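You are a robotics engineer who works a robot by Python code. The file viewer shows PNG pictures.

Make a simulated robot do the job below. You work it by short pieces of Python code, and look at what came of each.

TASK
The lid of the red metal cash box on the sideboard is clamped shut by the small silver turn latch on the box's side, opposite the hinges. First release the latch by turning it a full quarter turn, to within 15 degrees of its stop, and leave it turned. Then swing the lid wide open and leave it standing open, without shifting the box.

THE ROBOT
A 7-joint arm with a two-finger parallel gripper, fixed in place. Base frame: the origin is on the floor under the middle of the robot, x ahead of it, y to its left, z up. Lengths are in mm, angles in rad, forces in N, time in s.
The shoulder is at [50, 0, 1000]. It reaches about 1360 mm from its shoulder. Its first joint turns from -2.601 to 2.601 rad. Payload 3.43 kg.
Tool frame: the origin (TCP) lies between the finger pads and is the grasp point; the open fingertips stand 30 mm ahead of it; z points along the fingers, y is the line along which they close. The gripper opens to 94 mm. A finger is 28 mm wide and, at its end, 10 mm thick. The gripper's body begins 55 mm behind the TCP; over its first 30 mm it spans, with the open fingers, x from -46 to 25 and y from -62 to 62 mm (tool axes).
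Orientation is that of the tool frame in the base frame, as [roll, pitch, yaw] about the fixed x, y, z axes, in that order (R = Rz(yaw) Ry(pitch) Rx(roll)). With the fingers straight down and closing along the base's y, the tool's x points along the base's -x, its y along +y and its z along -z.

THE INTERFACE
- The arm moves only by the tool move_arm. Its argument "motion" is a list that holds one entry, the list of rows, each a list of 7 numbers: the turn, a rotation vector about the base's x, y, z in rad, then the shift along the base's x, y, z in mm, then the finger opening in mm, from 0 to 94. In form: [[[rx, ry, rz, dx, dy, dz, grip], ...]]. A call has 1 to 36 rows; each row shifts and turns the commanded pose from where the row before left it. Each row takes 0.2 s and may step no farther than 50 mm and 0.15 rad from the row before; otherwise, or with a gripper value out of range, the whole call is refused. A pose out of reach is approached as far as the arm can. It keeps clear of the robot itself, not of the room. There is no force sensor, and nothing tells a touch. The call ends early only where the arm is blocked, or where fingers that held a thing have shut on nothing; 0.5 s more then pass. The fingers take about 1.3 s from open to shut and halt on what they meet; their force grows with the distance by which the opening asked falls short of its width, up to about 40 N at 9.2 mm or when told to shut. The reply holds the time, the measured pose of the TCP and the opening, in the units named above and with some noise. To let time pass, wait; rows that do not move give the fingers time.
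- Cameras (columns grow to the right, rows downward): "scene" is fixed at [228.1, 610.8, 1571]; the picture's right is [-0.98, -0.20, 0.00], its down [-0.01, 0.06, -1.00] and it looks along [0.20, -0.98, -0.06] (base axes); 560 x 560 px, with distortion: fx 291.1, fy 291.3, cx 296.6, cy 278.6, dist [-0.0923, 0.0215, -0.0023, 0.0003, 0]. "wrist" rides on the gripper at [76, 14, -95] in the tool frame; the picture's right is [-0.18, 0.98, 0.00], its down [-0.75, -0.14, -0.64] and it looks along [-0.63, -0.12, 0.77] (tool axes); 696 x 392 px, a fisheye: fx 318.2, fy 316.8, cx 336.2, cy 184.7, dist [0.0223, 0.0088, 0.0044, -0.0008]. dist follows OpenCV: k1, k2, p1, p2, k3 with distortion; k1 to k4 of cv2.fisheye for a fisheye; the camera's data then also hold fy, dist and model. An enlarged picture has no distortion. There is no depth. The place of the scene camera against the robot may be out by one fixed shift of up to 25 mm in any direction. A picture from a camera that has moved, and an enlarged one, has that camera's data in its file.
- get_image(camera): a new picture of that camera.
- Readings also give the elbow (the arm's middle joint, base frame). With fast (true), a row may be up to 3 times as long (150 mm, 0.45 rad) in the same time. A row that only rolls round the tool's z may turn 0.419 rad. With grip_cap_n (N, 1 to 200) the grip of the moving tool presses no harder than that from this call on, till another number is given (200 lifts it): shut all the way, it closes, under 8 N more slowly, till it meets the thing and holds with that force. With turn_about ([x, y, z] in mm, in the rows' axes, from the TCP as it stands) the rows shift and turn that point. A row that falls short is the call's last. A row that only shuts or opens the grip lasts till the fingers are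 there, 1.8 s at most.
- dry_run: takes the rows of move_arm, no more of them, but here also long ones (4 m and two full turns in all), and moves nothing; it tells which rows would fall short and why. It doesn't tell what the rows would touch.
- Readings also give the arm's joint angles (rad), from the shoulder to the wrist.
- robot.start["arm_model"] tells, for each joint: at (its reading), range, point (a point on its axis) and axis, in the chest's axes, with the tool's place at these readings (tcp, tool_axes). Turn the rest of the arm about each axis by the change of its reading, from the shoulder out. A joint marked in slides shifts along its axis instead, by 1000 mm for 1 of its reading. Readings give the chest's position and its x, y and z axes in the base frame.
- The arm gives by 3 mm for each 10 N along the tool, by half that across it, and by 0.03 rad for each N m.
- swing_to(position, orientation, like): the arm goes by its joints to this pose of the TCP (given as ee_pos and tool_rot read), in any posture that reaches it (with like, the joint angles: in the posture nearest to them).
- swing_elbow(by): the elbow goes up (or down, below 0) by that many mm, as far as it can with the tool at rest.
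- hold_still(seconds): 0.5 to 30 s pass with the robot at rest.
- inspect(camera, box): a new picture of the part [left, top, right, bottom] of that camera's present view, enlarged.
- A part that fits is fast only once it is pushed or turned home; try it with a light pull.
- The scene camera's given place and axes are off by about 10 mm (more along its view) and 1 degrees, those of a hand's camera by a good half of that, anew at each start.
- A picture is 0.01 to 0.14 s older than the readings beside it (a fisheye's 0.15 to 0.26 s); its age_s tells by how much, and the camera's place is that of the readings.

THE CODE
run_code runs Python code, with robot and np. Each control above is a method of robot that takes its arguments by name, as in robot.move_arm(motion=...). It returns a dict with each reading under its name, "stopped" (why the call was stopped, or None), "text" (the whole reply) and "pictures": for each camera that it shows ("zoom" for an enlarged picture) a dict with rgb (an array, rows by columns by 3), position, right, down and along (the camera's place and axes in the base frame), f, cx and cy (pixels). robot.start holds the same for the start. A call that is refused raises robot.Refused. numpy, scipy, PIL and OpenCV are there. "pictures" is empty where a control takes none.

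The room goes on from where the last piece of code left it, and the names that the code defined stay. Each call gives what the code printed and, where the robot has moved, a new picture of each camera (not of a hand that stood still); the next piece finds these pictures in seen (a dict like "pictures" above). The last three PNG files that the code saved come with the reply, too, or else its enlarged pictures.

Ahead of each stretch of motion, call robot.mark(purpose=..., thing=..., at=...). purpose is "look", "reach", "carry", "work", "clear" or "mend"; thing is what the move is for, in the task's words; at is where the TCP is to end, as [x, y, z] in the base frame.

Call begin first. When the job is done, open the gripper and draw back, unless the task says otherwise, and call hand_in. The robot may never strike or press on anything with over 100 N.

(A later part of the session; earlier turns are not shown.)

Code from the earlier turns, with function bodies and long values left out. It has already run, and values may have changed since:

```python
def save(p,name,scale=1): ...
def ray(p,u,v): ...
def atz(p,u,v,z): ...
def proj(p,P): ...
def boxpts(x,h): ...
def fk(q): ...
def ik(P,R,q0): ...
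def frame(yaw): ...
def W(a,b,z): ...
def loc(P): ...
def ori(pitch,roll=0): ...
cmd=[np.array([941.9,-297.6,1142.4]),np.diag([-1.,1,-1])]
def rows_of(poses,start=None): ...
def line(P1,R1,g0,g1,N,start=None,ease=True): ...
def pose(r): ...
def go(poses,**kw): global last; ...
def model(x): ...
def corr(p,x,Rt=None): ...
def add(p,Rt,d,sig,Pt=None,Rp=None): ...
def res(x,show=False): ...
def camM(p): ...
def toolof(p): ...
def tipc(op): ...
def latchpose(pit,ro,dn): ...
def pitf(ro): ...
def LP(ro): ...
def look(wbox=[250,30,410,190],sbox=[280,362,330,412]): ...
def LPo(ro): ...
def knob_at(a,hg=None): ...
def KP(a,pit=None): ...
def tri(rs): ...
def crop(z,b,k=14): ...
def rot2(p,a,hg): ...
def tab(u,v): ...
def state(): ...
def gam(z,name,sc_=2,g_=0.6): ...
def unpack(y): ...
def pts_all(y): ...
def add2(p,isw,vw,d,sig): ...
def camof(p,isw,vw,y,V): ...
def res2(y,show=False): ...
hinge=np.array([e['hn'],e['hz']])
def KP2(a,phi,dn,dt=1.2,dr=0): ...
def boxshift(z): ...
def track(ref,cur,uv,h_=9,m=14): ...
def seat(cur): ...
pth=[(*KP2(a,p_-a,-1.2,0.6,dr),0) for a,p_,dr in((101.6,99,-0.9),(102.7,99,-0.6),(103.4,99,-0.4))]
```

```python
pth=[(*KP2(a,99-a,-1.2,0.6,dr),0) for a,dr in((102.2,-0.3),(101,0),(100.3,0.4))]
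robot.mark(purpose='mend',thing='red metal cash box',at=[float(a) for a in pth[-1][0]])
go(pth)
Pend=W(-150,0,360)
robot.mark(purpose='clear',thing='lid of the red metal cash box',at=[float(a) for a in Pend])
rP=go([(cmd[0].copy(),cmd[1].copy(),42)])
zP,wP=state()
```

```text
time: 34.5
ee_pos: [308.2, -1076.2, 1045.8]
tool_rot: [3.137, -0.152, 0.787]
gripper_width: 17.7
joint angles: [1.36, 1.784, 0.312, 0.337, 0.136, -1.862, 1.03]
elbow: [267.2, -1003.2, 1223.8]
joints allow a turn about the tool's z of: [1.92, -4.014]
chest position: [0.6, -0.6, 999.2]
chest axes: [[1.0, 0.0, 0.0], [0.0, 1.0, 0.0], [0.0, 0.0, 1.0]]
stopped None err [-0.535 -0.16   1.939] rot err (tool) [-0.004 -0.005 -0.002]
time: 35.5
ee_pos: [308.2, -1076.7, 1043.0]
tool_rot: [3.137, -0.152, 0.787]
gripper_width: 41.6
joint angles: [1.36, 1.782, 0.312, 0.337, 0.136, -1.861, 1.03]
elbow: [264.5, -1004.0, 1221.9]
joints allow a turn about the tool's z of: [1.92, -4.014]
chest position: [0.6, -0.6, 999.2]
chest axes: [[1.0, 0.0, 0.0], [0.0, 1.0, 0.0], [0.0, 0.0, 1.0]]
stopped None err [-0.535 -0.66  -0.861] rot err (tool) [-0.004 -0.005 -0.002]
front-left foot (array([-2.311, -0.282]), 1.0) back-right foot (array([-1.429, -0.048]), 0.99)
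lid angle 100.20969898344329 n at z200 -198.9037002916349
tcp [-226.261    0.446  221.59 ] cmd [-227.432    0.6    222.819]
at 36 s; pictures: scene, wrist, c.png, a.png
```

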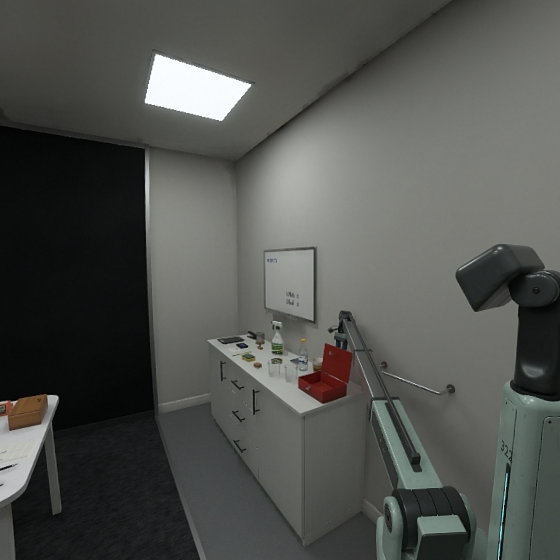

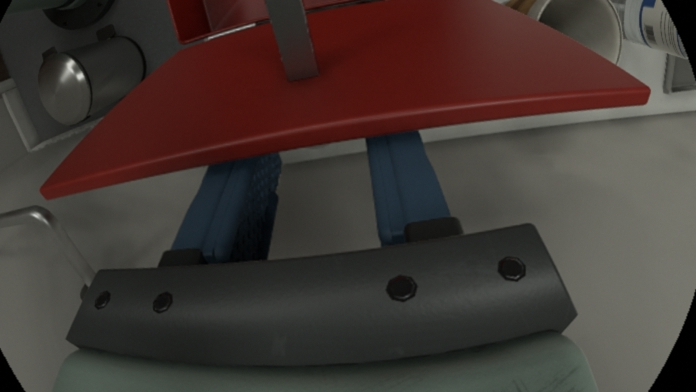

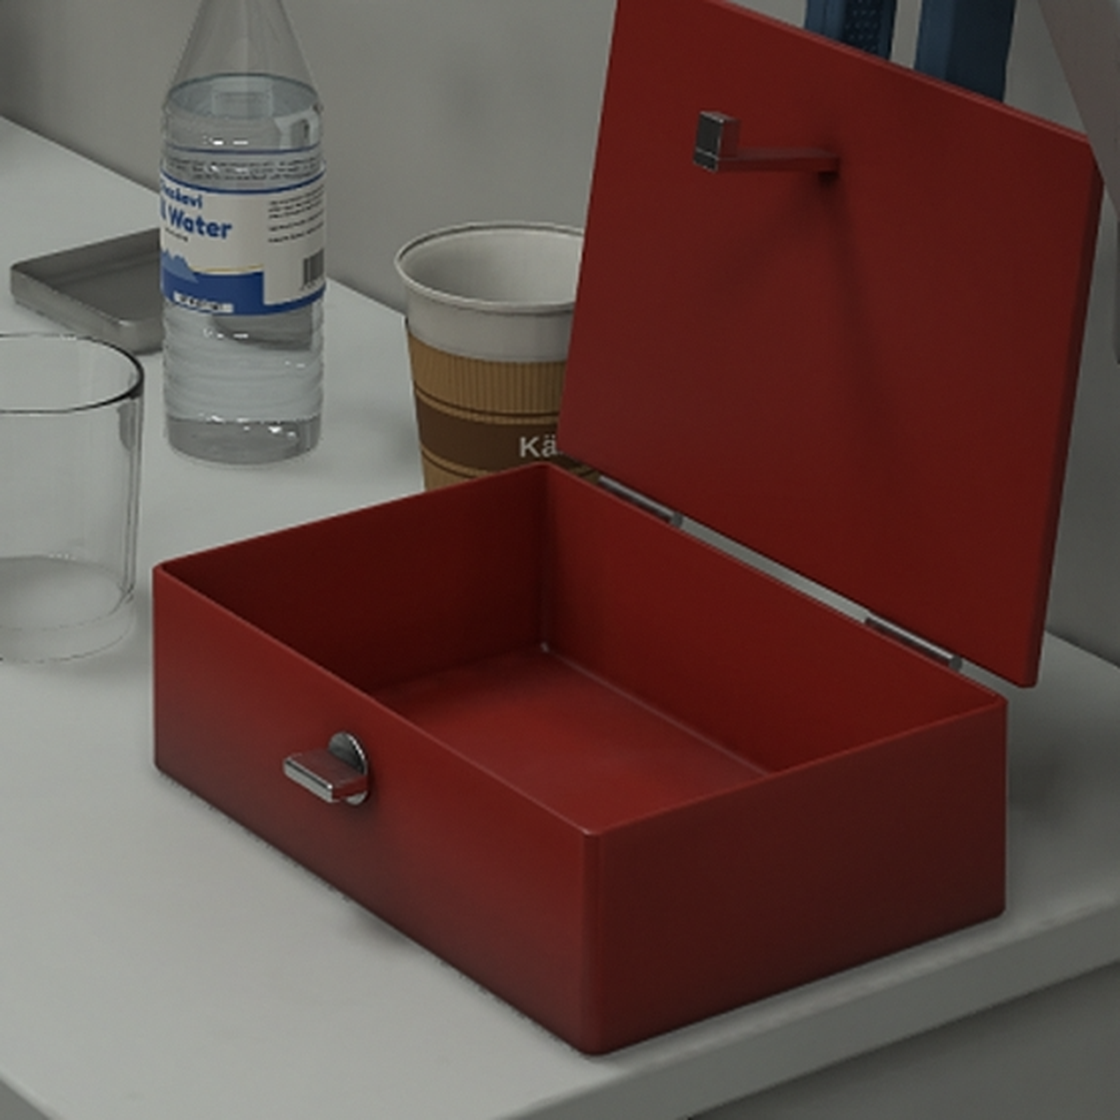

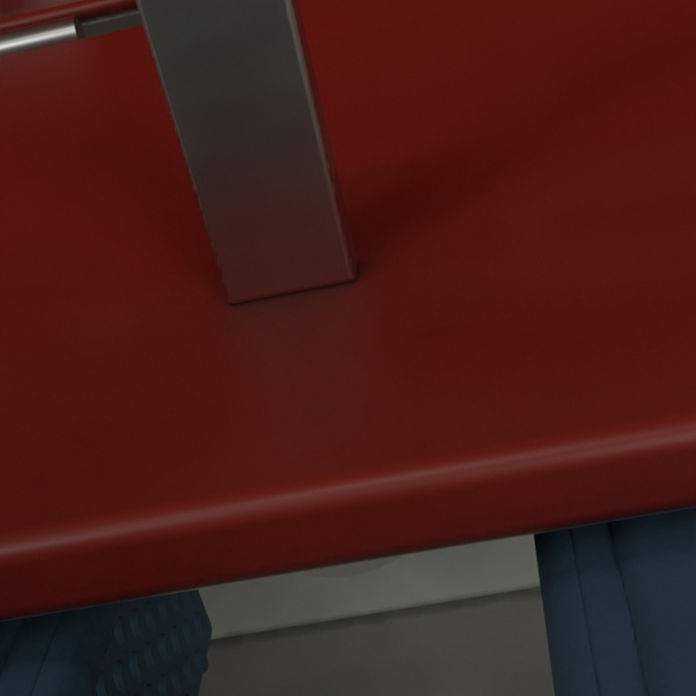

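```python
way=[(-230,236,97,48),(-233,258,93,56),(-234,286,89,64),(-225,314,84,72),(-200,340,80,80),(-170,355,76,88),(-150,360,74,94)]
pth=[(W(a,0.5,z_),ori(p_,180),g_) for a,z_,p_,g_ in way]
ed=rot2((1.9,75.9),100.2,hinge);E=W(ed[0]-1.2,0,ed[1])
for P,R,_ in [(cmd[0],cmd[1],0)]+pth:print('edge in tool',R.T@(E-P),'wrist n',loc(P-200*R[:,2])[0].round())
d=robot.dry_run(motion=[rows_of(pth)])['text'];print(d)
if 'every row' in d:
    rQ=go(pth);zQ,wQ=state()
    save(robot.inspect(camera='scene',box=[200,290,400,490])['pictures']['zoom'],'a.png',2)
    zl=robot.inspect(camera='scene',box=[298,378,318,398])['pictures']['zoom'];save(zl,'b.png',2)
```

```text
edge in tool [ 20.819   0.6   -13.597] wrist n -259.0
edge in tool [21.275  0.5   -0.919] wrist n -254.0
edge in tool [23.003  0.5   19.726] wrist n -243.0
edge in tool [25.812  0.5   46.052] wrist n -231.0
edge in tool [23.703  0.5   72.414] wrist n -204.0
edge in tool [  8.591   0.5   100.53 ] wrist n -165.0
edge in tool [ -9.897   0.5   121.498] wrist n -122.0
edge in tool [-23.498   0.5   132.089] wrist n -95.0
every row is in reach
time: 37.4
ee_pos: [366.5, -1023.5, 1180.7]
tool_rot: [3.142, 0.278, 0.786]
gripper_width: 93.6
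joint angles: [1.225, 1.915, 0.293, 0.316, -0.257, -1.785, 1.058]
elbow: [371.4, -895.1, 1339.9]
joints allow a turn about the tool's z of: [1.92, -4.014]
chest position: [0.6, -0.6, 999.2]
chest axes: [[1.0, 0.0, 0.0], [0.0, 1.0, 0.0], [0.0, 0.0, 1.0]]
stopped None err [ 2.907 -2.107 -0.342] rot err (tool) [ 0.     0.001 -0.001]
front-left foot (array([-2.311, -0.282]), 1.0) back-right foot (array([-1.131,  0.156]), 1.0)
lid angle 100.13682722971389 n at z200 -198.8450215424069
tcp [-149.773   -1.969  359.496] cmd [-150.     0.5  360. ]
at 37 s; pictures: scene, wrist, c.png, a.png, b.png
```

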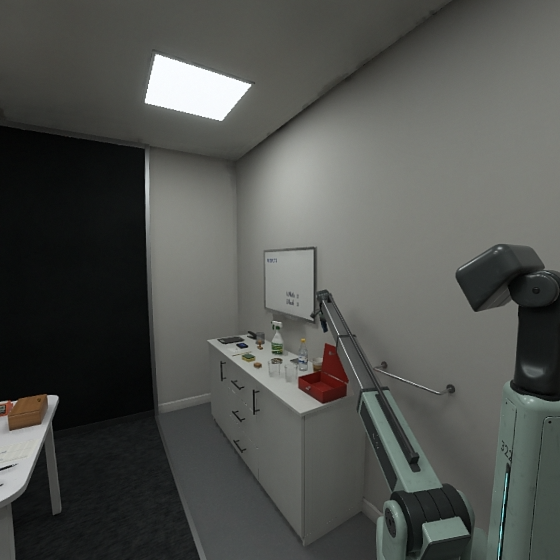

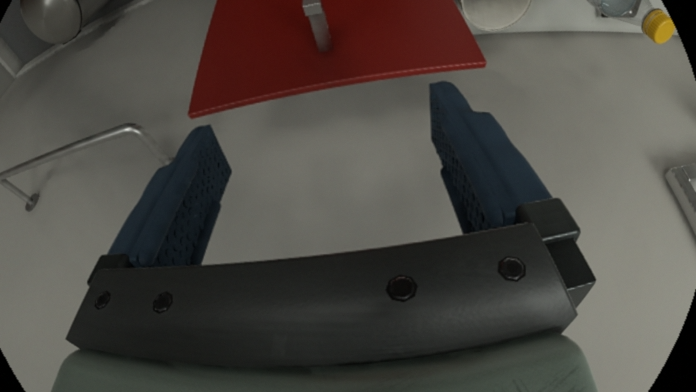

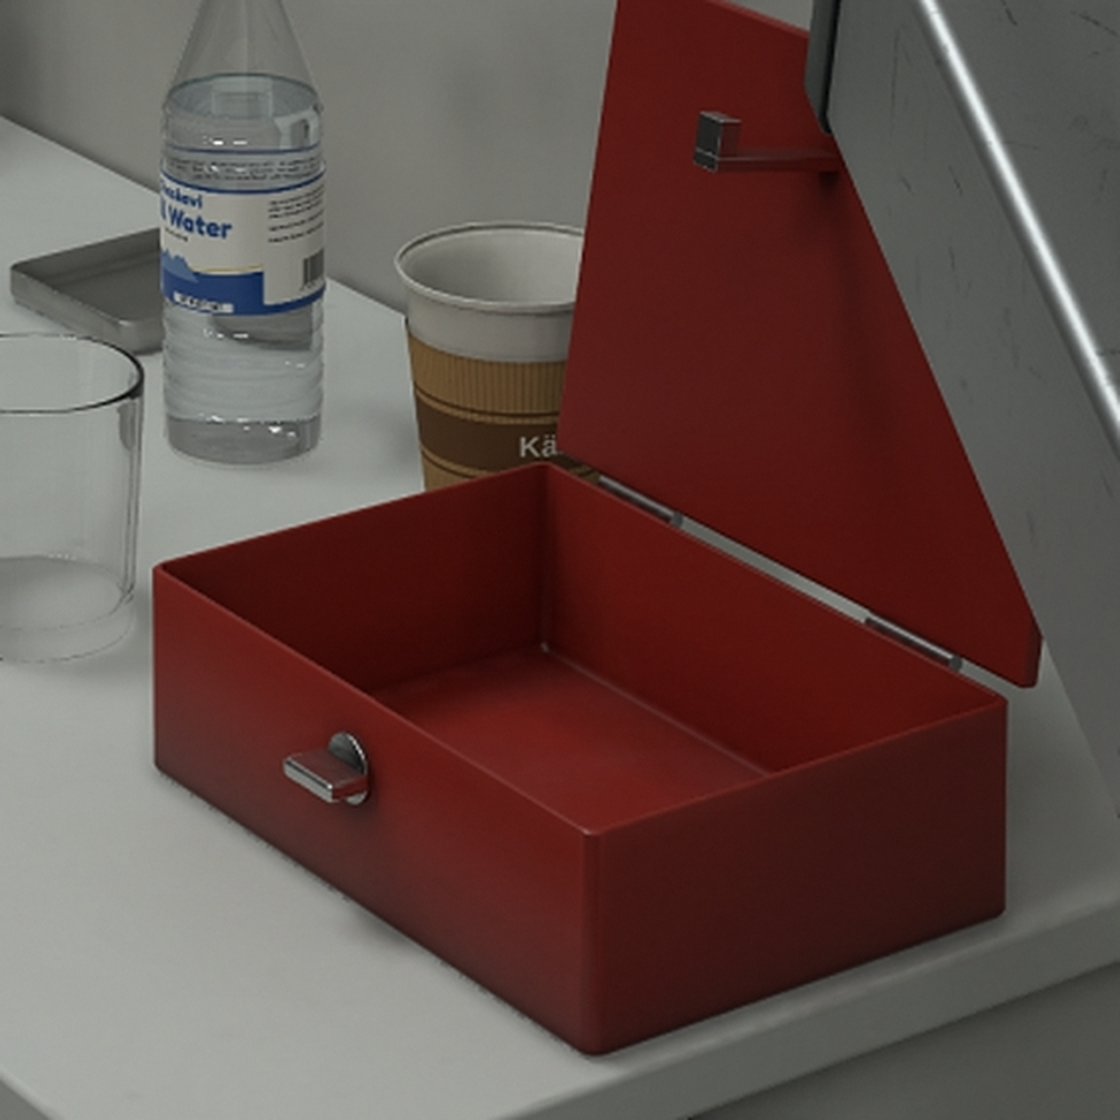

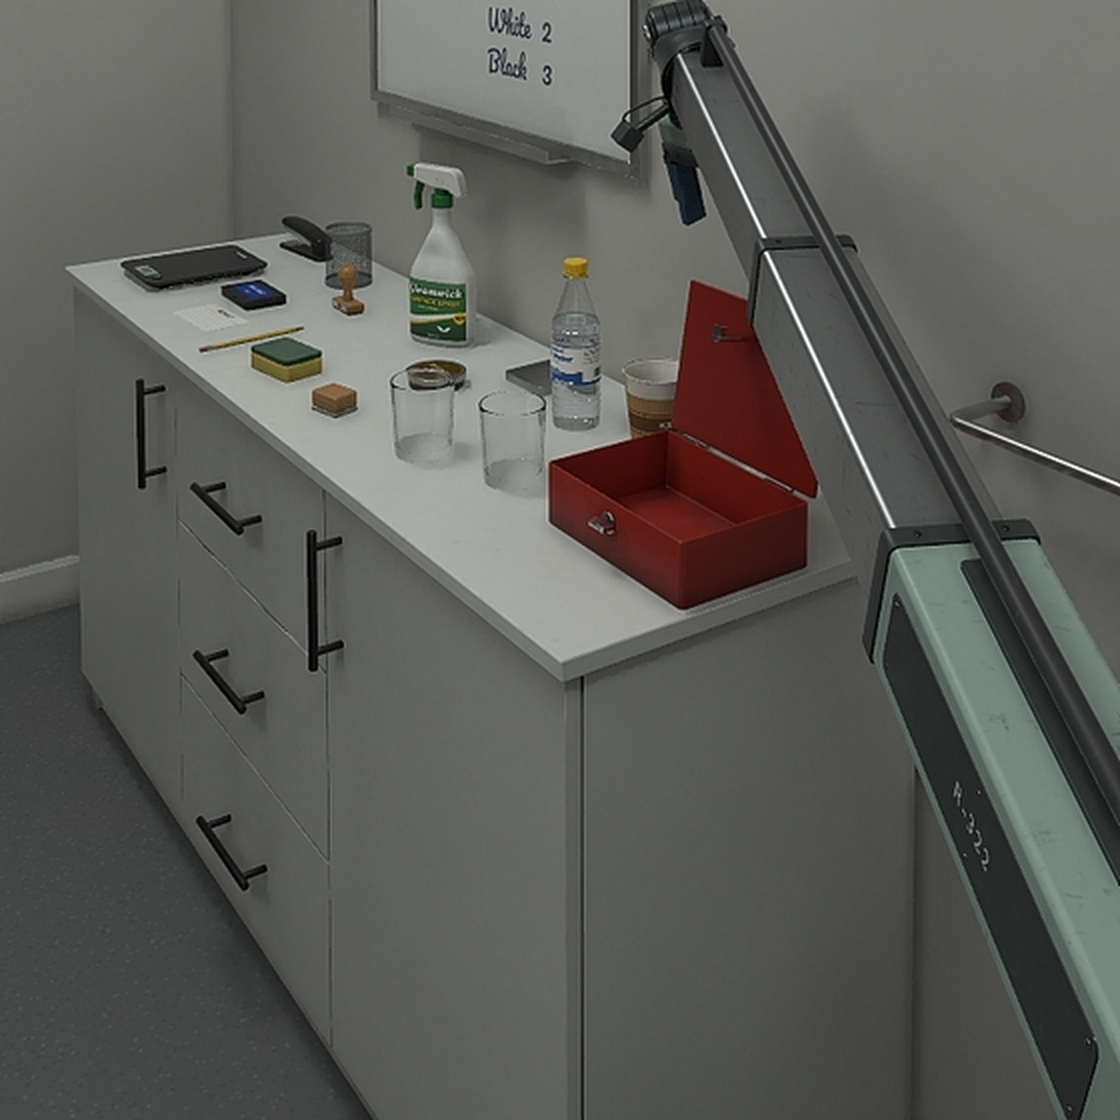

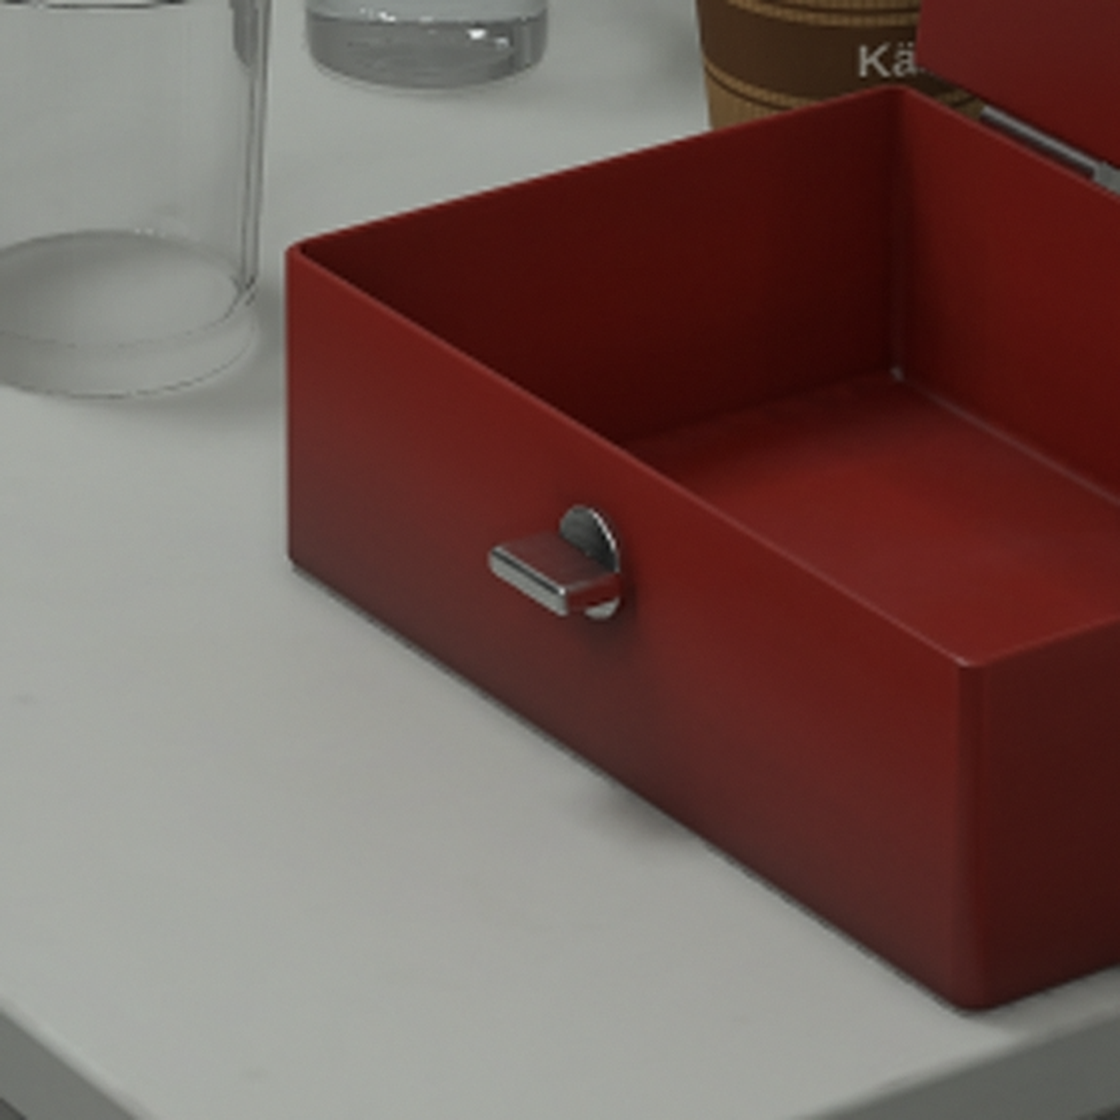

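Request:
hand_in()

```text
Handed in.
```

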